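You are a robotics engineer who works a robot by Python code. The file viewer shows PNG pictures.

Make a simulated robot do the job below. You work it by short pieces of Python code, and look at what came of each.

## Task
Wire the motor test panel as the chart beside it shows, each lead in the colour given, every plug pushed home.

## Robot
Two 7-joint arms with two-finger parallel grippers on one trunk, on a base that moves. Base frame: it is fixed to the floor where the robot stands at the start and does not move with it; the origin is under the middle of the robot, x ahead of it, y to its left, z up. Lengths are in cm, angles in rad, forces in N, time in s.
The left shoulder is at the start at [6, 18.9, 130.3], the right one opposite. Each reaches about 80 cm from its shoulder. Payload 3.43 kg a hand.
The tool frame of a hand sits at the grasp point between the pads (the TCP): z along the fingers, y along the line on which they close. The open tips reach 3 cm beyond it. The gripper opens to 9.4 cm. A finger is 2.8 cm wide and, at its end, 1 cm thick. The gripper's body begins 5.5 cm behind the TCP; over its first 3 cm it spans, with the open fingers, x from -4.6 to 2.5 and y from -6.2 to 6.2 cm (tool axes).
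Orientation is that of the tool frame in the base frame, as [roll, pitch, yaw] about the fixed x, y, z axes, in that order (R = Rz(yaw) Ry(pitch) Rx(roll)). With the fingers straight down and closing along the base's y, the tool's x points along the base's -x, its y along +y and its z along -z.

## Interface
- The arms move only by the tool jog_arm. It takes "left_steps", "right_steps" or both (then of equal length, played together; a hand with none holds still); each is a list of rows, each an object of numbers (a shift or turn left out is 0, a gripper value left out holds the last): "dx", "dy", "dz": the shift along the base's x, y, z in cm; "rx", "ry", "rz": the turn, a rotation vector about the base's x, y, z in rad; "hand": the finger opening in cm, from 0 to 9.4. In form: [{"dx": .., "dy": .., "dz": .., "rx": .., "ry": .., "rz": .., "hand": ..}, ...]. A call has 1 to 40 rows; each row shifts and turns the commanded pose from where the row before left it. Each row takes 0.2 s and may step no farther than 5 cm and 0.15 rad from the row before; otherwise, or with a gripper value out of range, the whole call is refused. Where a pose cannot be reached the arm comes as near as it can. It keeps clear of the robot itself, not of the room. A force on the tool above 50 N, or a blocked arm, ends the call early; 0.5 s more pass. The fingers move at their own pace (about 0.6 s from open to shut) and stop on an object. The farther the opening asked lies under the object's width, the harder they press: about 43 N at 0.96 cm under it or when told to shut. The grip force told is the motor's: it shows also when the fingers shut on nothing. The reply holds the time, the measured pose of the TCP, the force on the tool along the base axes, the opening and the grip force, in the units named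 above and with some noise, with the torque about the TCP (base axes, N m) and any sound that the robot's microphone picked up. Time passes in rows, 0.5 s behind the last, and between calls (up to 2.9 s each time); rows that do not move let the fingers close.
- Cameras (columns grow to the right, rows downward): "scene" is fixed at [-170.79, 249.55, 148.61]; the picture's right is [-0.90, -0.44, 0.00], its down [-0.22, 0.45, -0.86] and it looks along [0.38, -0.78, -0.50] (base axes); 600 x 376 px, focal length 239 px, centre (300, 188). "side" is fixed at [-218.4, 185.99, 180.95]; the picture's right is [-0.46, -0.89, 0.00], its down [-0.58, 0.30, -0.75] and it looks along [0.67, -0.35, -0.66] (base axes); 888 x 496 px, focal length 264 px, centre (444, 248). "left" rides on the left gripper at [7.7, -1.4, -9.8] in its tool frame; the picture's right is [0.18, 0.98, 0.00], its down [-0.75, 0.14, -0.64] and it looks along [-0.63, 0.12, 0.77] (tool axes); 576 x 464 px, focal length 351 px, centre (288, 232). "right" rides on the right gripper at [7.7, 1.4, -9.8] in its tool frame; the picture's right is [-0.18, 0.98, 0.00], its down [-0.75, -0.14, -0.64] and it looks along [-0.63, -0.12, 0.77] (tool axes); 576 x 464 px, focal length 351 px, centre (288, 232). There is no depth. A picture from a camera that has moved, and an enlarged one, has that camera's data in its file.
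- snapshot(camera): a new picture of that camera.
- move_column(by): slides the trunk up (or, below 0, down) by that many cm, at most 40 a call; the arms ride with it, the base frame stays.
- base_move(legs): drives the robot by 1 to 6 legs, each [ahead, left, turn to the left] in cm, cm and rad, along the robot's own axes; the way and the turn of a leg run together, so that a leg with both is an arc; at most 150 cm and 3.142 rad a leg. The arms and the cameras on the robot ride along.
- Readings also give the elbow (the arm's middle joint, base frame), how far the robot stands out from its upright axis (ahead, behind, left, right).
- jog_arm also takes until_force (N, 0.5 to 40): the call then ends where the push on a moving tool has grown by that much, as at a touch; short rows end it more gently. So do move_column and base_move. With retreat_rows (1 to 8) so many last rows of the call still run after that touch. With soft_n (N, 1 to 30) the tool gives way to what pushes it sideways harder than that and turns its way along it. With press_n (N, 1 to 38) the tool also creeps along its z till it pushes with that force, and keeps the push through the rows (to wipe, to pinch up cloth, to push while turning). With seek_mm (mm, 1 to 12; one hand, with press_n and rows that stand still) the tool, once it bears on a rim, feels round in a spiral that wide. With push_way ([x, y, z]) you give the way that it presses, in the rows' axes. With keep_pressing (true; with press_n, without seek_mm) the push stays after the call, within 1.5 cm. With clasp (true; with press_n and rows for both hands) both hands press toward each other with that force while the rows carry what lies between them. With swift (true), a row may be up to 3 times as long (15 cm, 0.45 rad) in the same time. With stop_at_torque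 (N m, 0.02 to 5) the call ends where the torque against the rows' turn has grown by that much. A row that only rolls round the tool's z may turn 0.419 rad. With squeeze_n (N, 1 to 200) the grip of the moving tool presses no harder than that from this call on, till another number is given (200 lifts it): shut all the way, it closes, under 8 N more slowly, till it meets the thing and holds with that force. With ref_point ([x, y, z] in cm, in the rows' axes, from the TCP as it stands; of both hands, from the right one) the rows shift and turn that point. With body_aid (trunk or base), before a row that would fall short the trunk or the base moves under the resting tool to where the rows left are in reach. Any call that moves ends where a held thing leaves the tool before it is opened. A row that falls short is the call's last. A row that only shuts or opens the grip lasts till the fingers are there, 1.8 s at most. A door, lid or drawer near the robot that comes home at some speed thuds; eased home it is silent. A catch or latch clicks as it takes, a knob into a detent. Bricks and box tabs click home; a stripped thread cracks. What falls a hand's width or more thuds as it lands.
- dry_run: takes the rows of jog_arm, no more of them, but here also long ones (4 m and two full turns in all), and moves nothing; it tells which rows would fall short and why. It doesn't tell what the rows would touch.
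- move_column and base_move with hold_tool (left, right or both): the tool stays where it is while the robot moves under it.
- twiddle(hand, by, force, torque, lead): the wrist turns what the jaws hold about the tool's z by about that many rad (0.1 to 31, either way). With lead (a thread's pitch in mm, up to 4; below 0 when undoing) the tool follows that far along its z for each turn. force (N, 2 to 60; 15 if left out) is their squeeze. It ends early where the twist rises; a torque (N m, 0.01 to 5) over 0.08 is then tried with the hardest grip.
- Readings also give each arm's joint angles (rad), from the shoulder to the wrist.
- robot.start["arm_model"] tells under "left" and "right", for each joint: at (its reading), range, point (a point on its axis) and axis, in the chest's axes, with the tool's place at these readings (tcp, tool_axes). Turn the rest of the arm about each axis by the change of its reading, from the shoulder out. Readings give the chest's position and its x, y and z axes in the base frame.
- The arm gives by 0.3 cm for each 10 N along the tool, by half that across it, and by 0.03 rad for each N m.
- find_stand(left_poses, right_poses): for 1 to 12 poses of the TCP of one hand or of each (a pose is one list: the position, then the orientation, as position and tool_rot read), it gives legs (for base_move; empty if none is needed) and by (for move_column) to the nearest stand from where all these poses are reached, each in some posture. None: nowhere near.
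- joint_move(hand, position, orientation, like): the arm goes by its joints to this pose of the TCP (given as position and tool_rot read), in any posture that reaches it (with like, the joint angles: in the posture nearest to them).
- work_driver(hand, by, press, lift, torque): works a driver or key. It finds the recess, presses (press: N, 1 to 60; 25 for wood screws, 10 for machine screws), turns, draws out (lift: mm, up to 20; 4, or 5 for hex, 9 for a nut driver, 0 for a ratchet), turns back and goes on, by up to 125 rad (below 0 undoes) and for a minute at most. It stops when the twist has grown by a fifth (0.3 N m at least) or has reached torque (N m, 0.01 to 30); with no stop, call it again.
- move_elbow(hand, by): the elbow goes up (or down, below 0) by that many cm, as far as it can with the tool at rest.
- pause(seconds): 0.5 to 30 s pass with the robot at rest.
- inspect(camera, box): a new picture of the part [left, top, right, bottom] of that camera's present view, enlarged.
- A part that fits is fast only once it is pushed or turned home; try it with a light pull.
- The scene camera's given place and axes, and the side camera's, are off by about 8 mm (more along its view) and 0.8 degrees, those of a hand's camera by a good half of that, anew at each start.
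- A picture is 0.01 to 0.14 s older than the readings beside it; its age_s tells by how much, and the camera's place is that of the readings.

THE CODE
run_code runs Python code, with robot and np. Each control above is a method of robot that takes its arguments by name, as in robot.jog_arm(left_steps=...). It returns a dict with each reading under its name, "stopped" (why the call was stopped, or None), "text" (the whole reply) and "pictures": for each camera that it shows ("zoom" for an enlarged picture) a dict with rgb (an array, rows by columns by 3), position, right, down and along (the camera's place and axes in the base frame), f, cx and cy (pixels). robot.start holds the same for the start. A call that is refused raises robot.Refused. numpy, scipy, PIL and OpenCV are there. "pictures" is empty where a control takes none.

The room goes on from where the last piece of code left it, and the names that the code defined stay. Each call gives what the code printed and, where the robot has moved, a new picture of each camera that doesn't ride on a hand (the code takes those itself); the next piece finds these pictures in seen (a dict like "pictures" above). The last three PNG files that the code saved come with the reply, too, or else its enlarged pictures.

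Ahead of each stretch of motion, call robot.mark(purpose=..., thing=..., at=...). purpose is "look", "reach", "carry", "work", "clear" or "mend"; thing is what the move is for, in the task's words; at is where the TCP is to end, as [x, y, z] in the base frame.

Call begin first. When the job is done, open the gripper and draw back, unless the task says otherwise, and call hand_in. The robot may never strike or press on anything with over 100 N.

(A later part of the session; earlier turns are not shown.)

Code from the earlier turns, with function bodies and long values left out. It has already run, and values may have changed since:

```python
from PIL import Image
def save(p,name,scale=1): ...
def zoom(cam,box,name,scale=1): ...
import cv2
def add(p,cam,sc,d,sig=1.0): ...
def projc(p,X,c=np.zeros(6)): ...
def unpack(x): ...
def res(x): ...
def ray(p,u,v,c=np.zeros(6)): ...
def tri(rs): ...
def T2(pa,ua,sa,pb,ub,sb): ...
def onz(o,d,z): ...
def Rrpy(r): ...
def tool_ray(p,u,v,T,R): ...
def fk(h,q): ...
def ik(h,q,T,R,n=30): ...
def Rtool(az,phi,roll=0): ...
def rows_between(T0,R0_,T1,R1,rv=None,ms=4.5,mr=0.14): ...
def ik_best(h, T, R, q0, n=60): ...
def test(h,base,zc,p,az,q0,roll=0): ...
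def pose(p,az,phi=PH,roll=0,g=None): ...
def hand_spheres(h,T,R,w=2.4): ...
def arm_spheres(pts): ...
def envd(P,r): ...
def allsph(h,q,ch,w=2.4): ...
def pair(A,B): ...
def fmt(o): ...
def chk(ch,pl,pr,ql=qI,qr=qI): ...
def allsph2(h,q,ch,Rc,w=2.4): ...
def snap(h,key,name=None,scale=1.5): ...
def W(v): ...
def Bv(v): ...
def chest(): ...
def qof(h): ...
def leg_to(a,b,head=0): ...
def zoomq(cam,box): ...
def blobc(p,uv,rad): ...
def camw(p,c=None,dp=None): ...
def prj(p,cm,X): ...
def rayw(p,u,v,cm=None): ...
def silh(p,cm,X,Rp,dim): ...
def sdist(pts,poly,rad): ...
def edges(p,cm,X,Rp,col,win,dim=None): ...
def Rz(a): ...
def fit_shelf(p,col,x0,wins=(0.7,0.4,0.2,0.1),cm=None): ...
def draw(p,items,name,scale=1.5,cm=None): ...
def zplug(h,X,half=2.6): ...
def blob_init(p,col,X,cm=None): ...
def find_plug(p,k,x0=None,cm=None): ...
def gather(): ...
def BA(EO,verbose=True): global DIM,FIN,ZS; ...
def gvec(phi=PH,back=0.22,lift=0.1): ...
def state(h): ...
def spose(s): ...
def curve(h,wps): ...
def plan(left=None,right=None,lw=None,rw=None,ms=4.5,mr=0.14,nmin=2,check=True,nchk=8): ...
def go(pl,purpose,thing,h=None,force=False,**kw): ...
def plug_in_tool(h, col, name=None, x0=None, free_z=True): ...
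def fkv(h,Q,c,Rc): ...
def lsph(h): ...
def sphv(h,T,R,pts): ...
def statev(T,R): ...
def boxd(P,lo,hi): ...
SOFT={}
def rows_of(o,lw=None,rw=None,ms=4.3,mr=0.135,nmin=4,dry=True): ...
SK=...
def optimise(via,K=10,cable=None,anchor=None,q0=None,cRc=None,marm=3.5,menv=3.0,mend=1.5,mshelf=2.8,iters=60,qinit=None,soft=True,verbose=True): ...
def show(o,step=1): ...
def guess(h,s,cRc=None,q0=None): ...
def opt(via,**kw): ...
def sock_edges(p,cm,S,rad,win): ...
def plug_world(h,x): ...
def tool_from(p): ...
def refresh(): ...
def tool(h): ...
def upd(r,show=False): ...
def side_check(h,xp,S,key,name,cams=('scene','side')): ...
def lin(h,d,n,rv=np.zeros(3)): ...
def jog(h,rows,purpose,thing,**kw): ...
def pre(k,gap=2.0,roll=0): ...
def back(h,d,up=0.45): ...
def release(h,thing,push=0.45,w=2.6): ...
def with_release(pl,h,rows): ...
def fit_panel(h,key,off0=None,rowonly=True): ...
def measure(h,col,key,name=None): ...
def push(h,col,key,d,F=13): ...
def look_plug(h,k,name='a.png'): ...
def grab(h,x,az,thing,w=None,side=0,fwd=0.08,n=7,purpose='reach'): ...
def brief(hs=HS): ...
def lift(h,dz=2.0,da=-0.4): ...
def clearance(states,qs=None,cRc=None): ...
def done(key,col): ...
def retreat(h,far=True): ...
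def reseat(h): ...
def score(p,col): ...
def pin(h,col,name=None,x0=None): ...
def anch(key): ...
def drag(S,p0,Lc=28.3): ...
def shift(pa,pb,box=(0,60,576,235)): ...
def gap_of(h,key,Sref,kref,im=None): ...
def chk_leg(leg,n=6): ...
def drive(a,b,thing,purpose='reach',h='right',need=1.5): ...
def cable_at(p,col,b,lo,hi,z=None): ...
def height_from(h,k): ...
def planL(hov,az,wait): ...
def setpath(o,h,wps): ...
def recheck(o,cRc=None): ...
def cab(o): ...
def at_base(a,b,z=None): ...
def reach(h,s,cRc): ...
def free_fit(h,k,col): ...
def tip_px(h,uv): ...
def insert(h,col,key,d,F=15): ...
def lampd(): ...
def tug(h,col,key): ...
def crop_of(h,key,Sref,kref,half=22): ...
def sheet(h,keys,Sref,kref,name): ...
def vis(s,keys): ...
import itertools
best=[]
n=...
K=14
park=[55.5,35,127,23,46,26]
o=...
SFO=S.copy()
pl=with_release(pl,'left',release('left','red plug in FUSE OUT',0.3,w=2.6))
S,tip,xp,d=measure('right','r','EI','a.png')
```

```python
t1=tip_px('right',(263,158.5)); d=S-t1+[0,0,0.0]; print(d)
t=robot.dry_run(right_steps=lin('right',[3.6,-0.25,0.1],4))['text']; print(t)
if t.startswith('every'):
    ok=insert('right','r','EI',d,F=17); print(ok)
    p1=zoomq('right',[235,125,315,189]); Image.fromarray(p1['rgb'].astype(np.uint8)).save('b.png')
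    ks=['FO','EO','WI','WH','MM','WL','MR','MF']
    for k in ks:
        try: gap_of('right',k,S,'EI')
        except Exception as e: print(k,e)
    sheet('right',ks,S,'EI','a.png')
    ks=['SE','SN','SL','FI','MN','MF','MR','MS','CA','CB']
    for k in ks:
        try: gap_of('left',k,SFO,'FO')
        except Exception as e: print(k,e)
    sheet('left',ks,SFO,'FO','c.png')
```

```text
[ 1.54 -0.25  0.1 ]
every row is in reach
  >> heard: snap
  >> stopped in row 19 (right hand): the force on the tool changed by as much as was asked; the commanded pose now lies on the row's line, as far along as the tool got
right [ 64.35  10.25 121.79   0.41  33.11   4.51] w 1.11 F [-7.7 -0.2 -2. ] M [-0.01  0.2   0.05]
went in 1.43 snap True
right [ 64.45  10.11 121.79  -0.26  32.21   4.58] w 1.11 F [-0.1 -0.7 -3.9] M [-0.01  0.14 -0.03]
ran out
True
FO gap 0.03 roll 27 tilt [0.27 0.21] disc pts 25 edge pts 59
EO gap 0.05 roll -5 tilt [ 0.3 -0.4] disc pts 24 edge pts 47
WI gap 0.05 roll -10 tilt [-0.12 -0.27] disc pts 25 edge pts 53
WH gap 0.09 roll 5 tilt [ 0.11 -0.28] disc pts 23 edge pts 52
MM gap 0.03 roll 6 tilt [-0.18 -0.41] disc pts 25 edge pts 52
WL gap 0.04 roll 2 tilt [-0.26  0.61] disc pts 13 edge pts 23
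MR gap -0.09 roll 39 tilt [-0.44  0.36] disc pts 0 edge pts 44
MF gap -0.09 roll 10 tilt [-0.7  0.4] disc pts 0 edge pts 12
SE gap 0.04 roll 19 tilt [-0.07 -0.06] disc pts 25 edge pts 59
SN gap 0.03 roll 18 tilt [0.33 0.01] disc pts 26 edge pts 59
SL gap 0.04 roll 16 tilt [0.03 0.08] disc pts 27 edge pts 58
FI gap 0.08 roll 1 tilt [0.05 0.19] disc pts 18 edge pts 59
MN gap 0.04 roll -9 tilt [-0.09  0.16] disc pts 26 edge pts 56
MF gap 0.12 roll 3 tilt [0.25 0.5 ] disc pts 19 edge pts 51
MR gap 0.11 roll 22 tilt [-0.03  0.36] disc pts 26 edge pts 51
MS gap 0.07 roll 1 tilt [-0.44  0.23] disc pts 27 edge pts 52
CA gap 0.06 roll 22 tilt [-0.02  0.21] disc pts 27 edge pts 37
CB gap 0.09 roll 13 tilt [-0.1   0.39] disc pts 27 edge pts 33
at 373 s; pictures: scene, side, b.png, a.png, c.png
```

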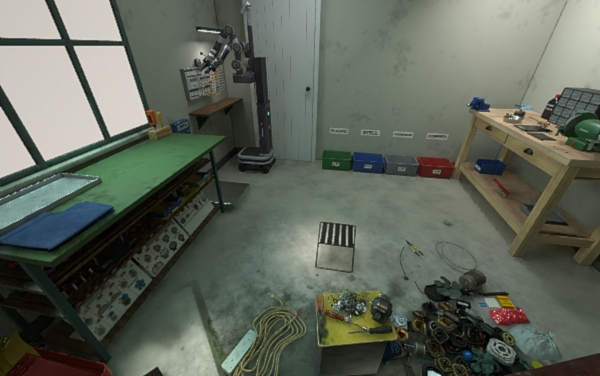

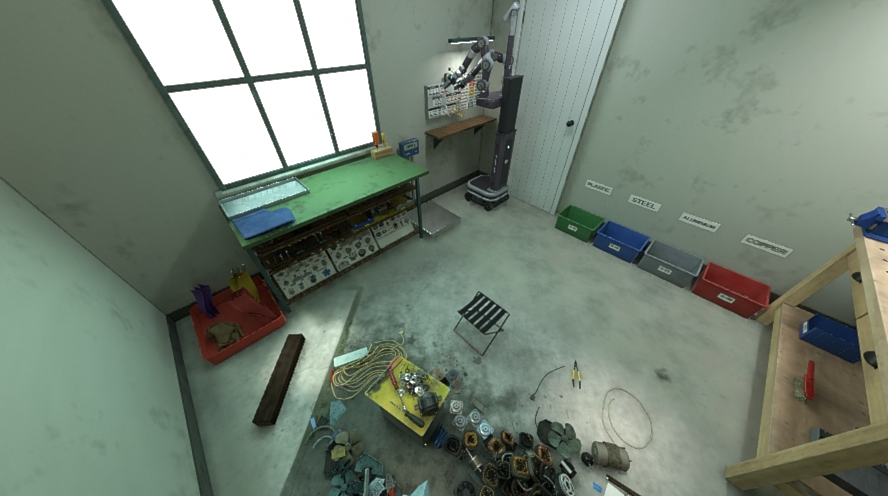

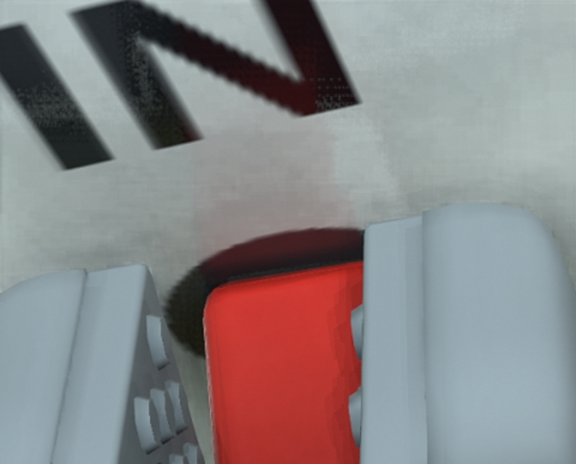

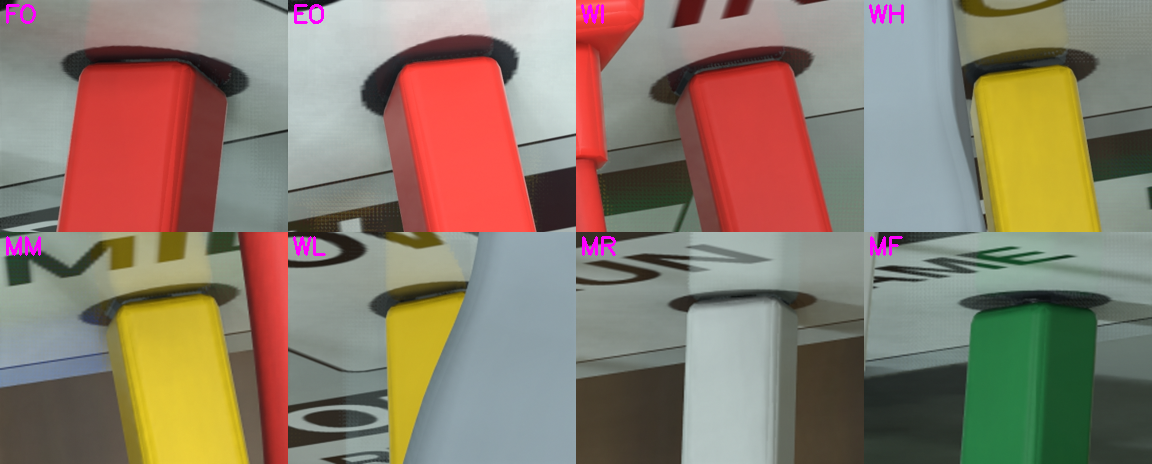

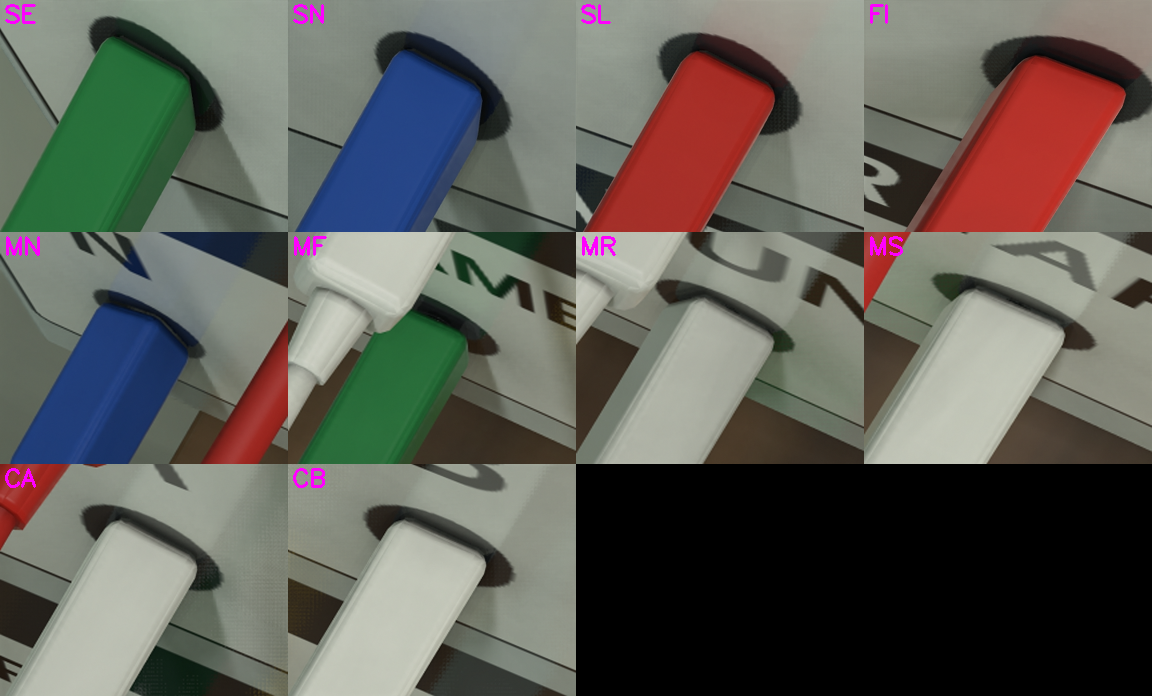

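```python
def big(h,key,Sref,kref,half=1.3):
    full=robot.snapshot(camera=h)['pictures'][h]; full['hand']=h; cm=camw(full); Sx=Sref+SK[key]-SK[kref]
    uv,z=prj(full,cm,Sx-[0.2,0,0]); u,v=uv[0]; hf=18
    p=zoomq(h,[u-hf,v-hf*.806,u+hf,v+hf*.806]); ppc=p['f']/z[0]; view=(Sx-cm[0]); view/=np.linalg.norm(view)
    k=200/ppc; im=cv2.resize(p['rgb'].astype(np.uint8),None,fx=k,fy=k,interpolation=cv2.INTER_CUBIC); H,Wd=im.shape[:2]
    im=im[max(0,H//2-130):H//2+130,max(0,Wd//2-240):Wd//2+240]; out=np.zeros((260,480,3),np.uint8); out[:im.shape[0],:im.shape[1]]=im
    out=(255*(out/255.)**0.6).astype(np.uint8)
    cv2.putText(out,'%s %s sin %.2f'%(key,h[0],np.sqrt(1-view[0]**2)),(4,250),cv2.FONT_HERSHEY_SIMPLEX,0.7,(255,0,255),2); return out
ims=[big('right',k,S,'EI') for k in('MF','MR','WH','MM')]+[big('left',k,SFO,'FO') for k in('MF','MN','FI','SL')]
Image.fromarray(np.vstack([np.hstack(ims[i:i+2]) for i in range(0,8,2)])).save('a.png')
```

```text
at 373 s; pictures: a.png
```

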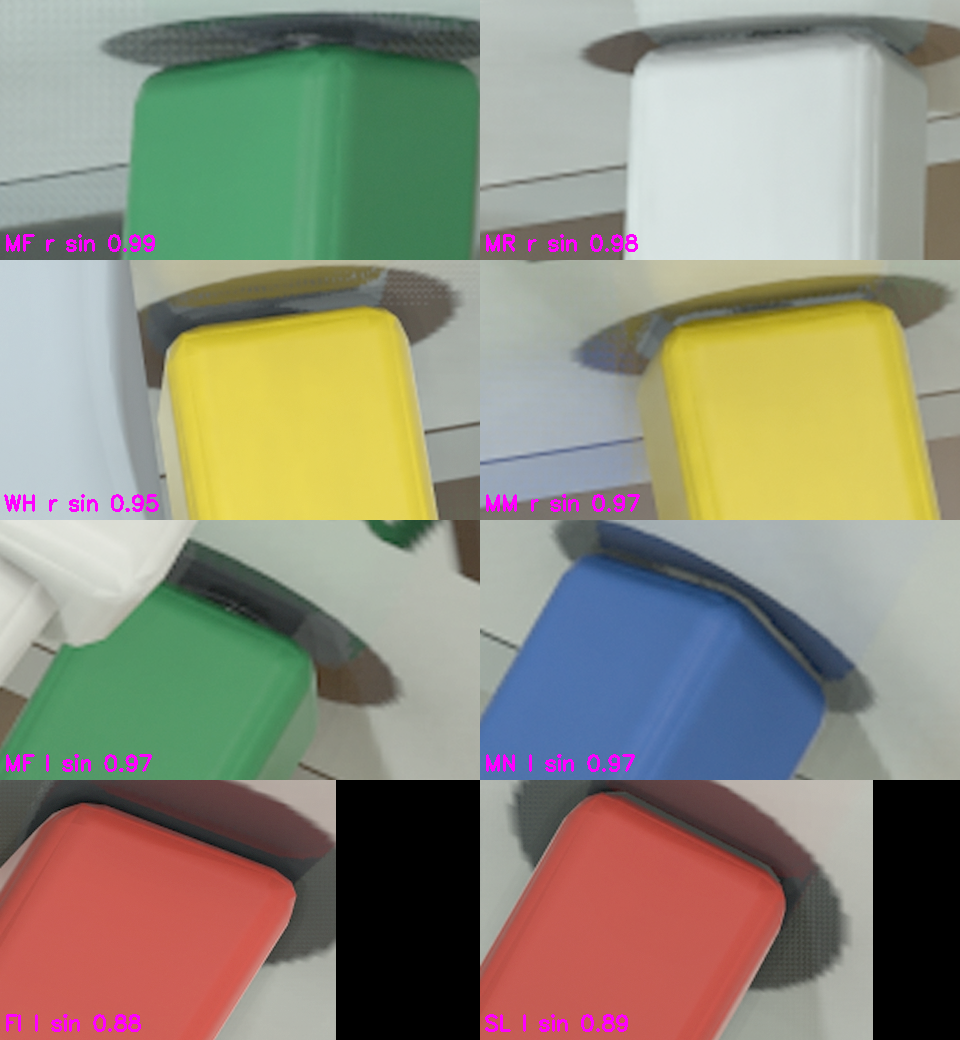

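```python
r=jog('right',lin('right',[-0.16,0,0.05],2),'work','light pull on the red plug in METER IN',until_force=4)
SOFT['red3']=([49,9.5,113],[66,23.7,122.5])
K=5
o=opt({'right':retreat('right',False)+[(K,[56.5,8,127,-5,36,4],[.2,.1,.3,.01,.01,.01])]},K=K,mshelf=2.4,menv=2.6)
show(o); recheck(o); pl=rows_of(o,ms=3.2)
if o['cost']<2 and pl['dry'].startswith('every'):
    pl=with_release(pl,'right',release('right','red plug in METER IN',0.35,w=2.6))
    r=go(pl,'clear','red plug in METER IN','right')
    for k in('EI','FO','ML'):
        try: gap_of('right',k,S,'EI')
        except Exception as e: print(k,e)
    snap('right','t','b.png',1.5)
    sheet('right',['EI','FO','EO','WI','WL','WM','ML','MH'],S,'EI','a.png')
    leg=leg_to(5,-2); print(leg); print(chk_leg(leg))
```

```text
right [ 64.45  10.07 121.86  -0.05  32.5    4.66] w 1.11 F [ 1.4  0.2 -5.2] M [ 0.02  0.19 -0.01]
costs [np.float64(0.29), np.float64(0.29), np.float64(0.29)] {'r-panel': (1.1, 1), 'r-pEO': (2.5, 1), 'r-pEI': (0.7, 1), 'r-red2': (2.1, 1), 'r-red3': (0.7, 1), 'arms': (4.4, 1)} 
   right end [ 56.5   8.1 127.   -1.5  31.1   4.4] q [-1.22 -0.15  0.98  1.49  1.78 -0.96  2.23]
[[ 62  10 124   0  31   4   4]
 [ 59  10 124   0  31   4   5]
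 [ 58   9 125  -1  31   4   5]
 [ 57   9 126  -1  31   4   5]
 [ 56   8 127  -1  31   4   4]]
{'r-panel': (1.1, 1), 'r-pEI': (0.7, 1), 'r-red2': (2.1, 1), 'r-red3': (0.7, 1), 'arms': (4.3, 1)}
n 5 every row is in reach
left [ 55.5  35.  126.9  24.1  45.7  28.8] w 2.58 F [1.2 0.4 0.1] q [ 0.35 -0.18  0.35  2.38  1.07 -0.46  1.8 ]
right [ 56.6   8.3 127.2  -1.3  30.4   4.5] w 2.56 F [ 0.7  1.3 -0.7] q [-1.21 -0.14  0.99  1.47  1.76 -0.95  2.24]
EI gap 0.03 roll 11 tilt [ 0.25 -0.41] disc pts 26 edge pts 52
FO gap 0.03 roll 42 tilt [ 0.2  -0.18] disc pts 24 edge pts 49
ML gap 0.03 roll -10 tilt [-0.12 -0.4 ] disc pts 9 edge pts 23
[-14.172432792324528, 3.410483228816699, -0.0030379212753494644]
leg [-14.17   3.41  -0.  ] {'l-green': 3.6, 'l-red1': 3.5}
3.4876682874167386
at 376 s; pictures: scene, side, b.png, a.png
```

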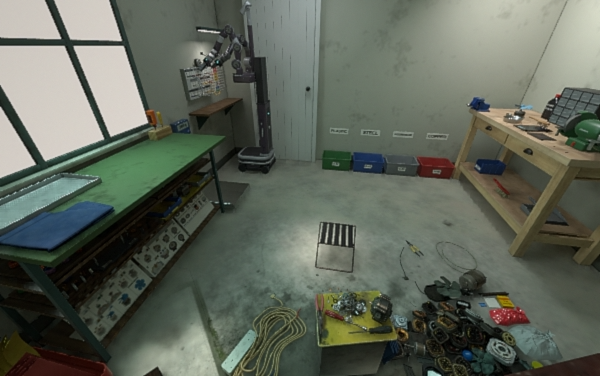

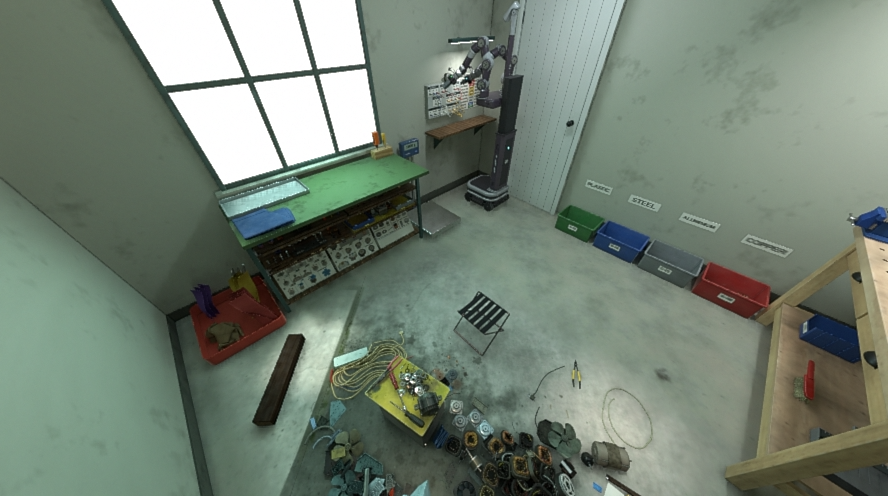

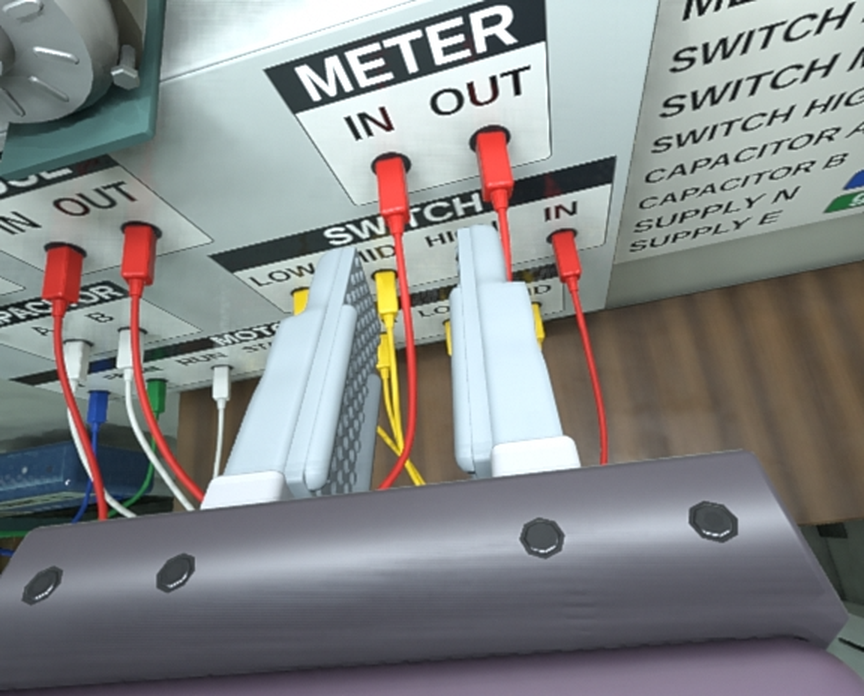

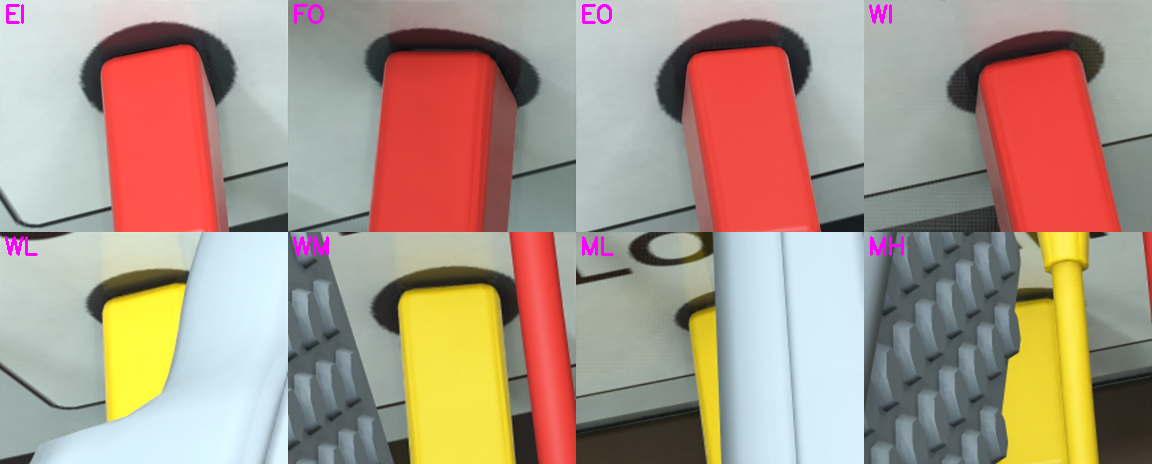

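```python
drive(5,-2,'the wired motor test panel',purpose='clear')
zoom('side',[420,72,486,124],'a.png')
snap('right','t','b.png',2.0)
snap('left','t','c.png',2.0)
```

```text
leg [-14.17   3.41   0.  ] {'l-green': 3.6, 'l-red1': 3.5}
None [] [  4.29  -1.91 131.9 ]
left [ 41.   38.6 126.9  23.9  45.8  28.8] w 2.58 F [ 0.3 -0.7  0.4] q [ 0.35 -0.18  0.35  2.38  1.07 -0.46  1.8 ]
right [ 42.   11.8 127.2  -1.3  30.4   4.4] w 2.56 F [ 0.8 -0.3 -0.5] q [-1.21 -0.14  0.99  1.47  1.76 -0.96  2.24]
a.png 9.54 times; it has an f, cx and cy of its own (496, 888, 3) 2519.3 358.2 1678.8
at 378 s; pictures: scene, side, a.png, b.png, c.png
```

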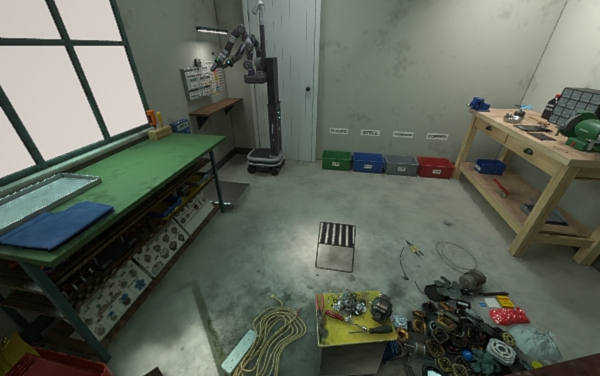

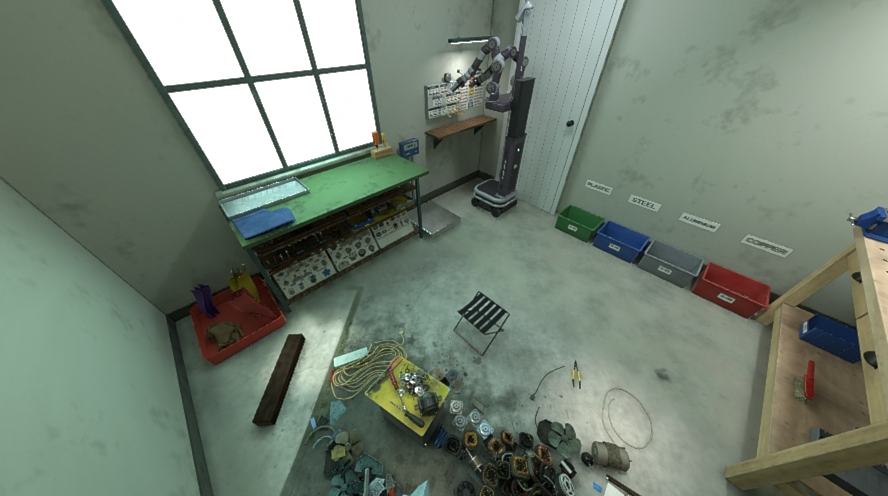

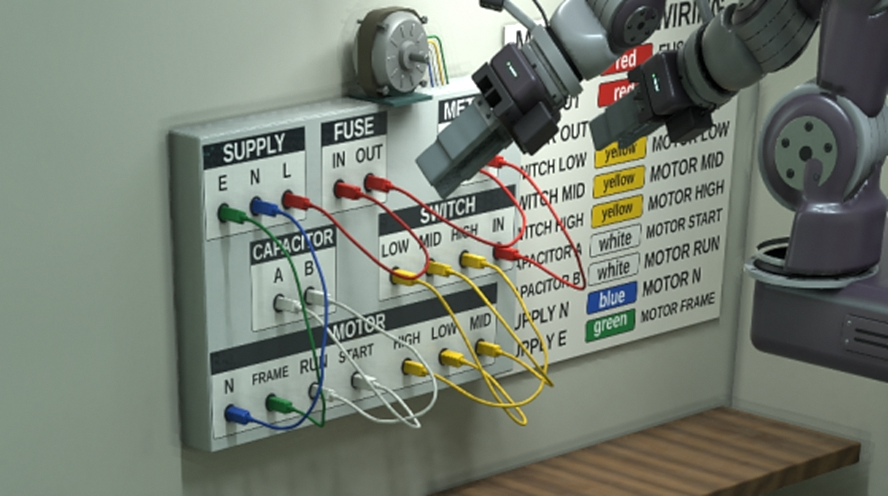

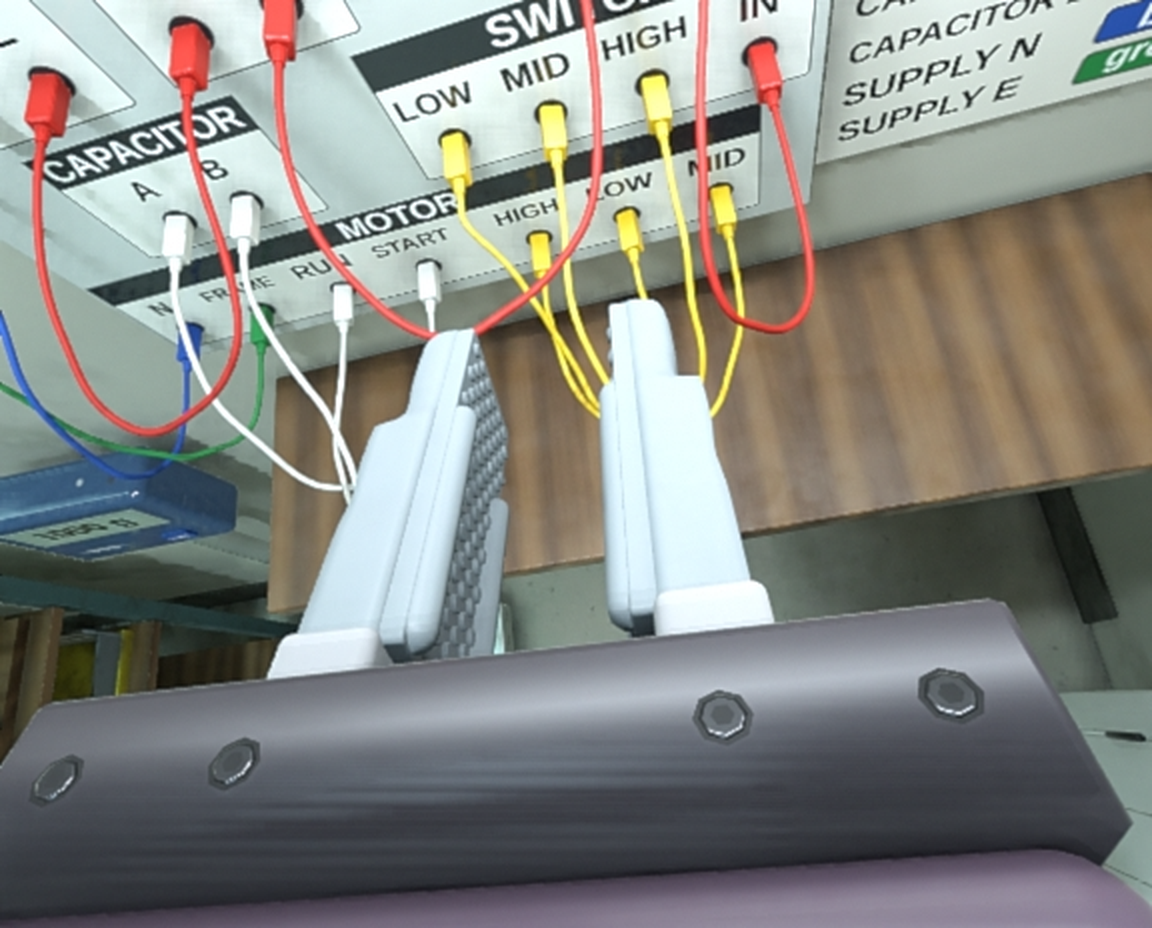

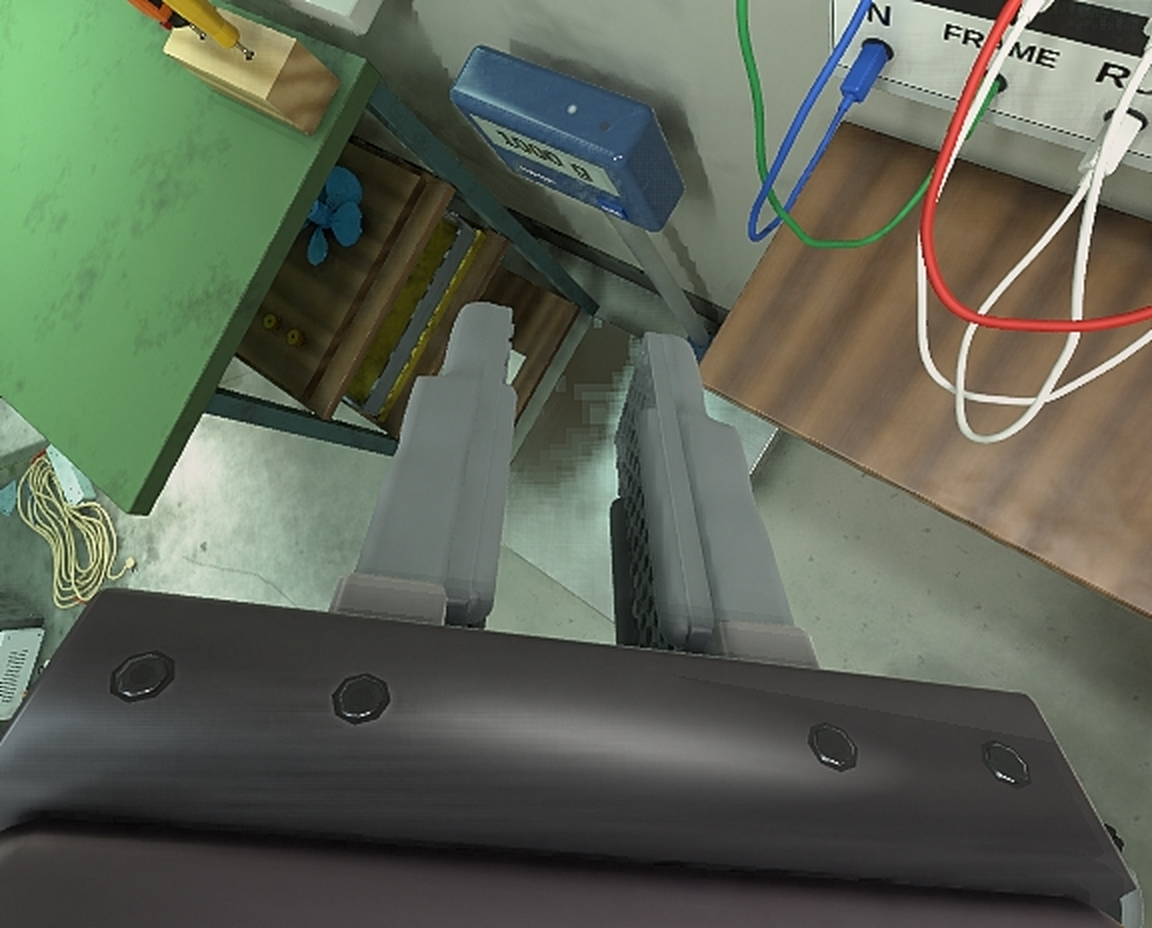

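Request:
hand_in()

```text
Handed in.
```

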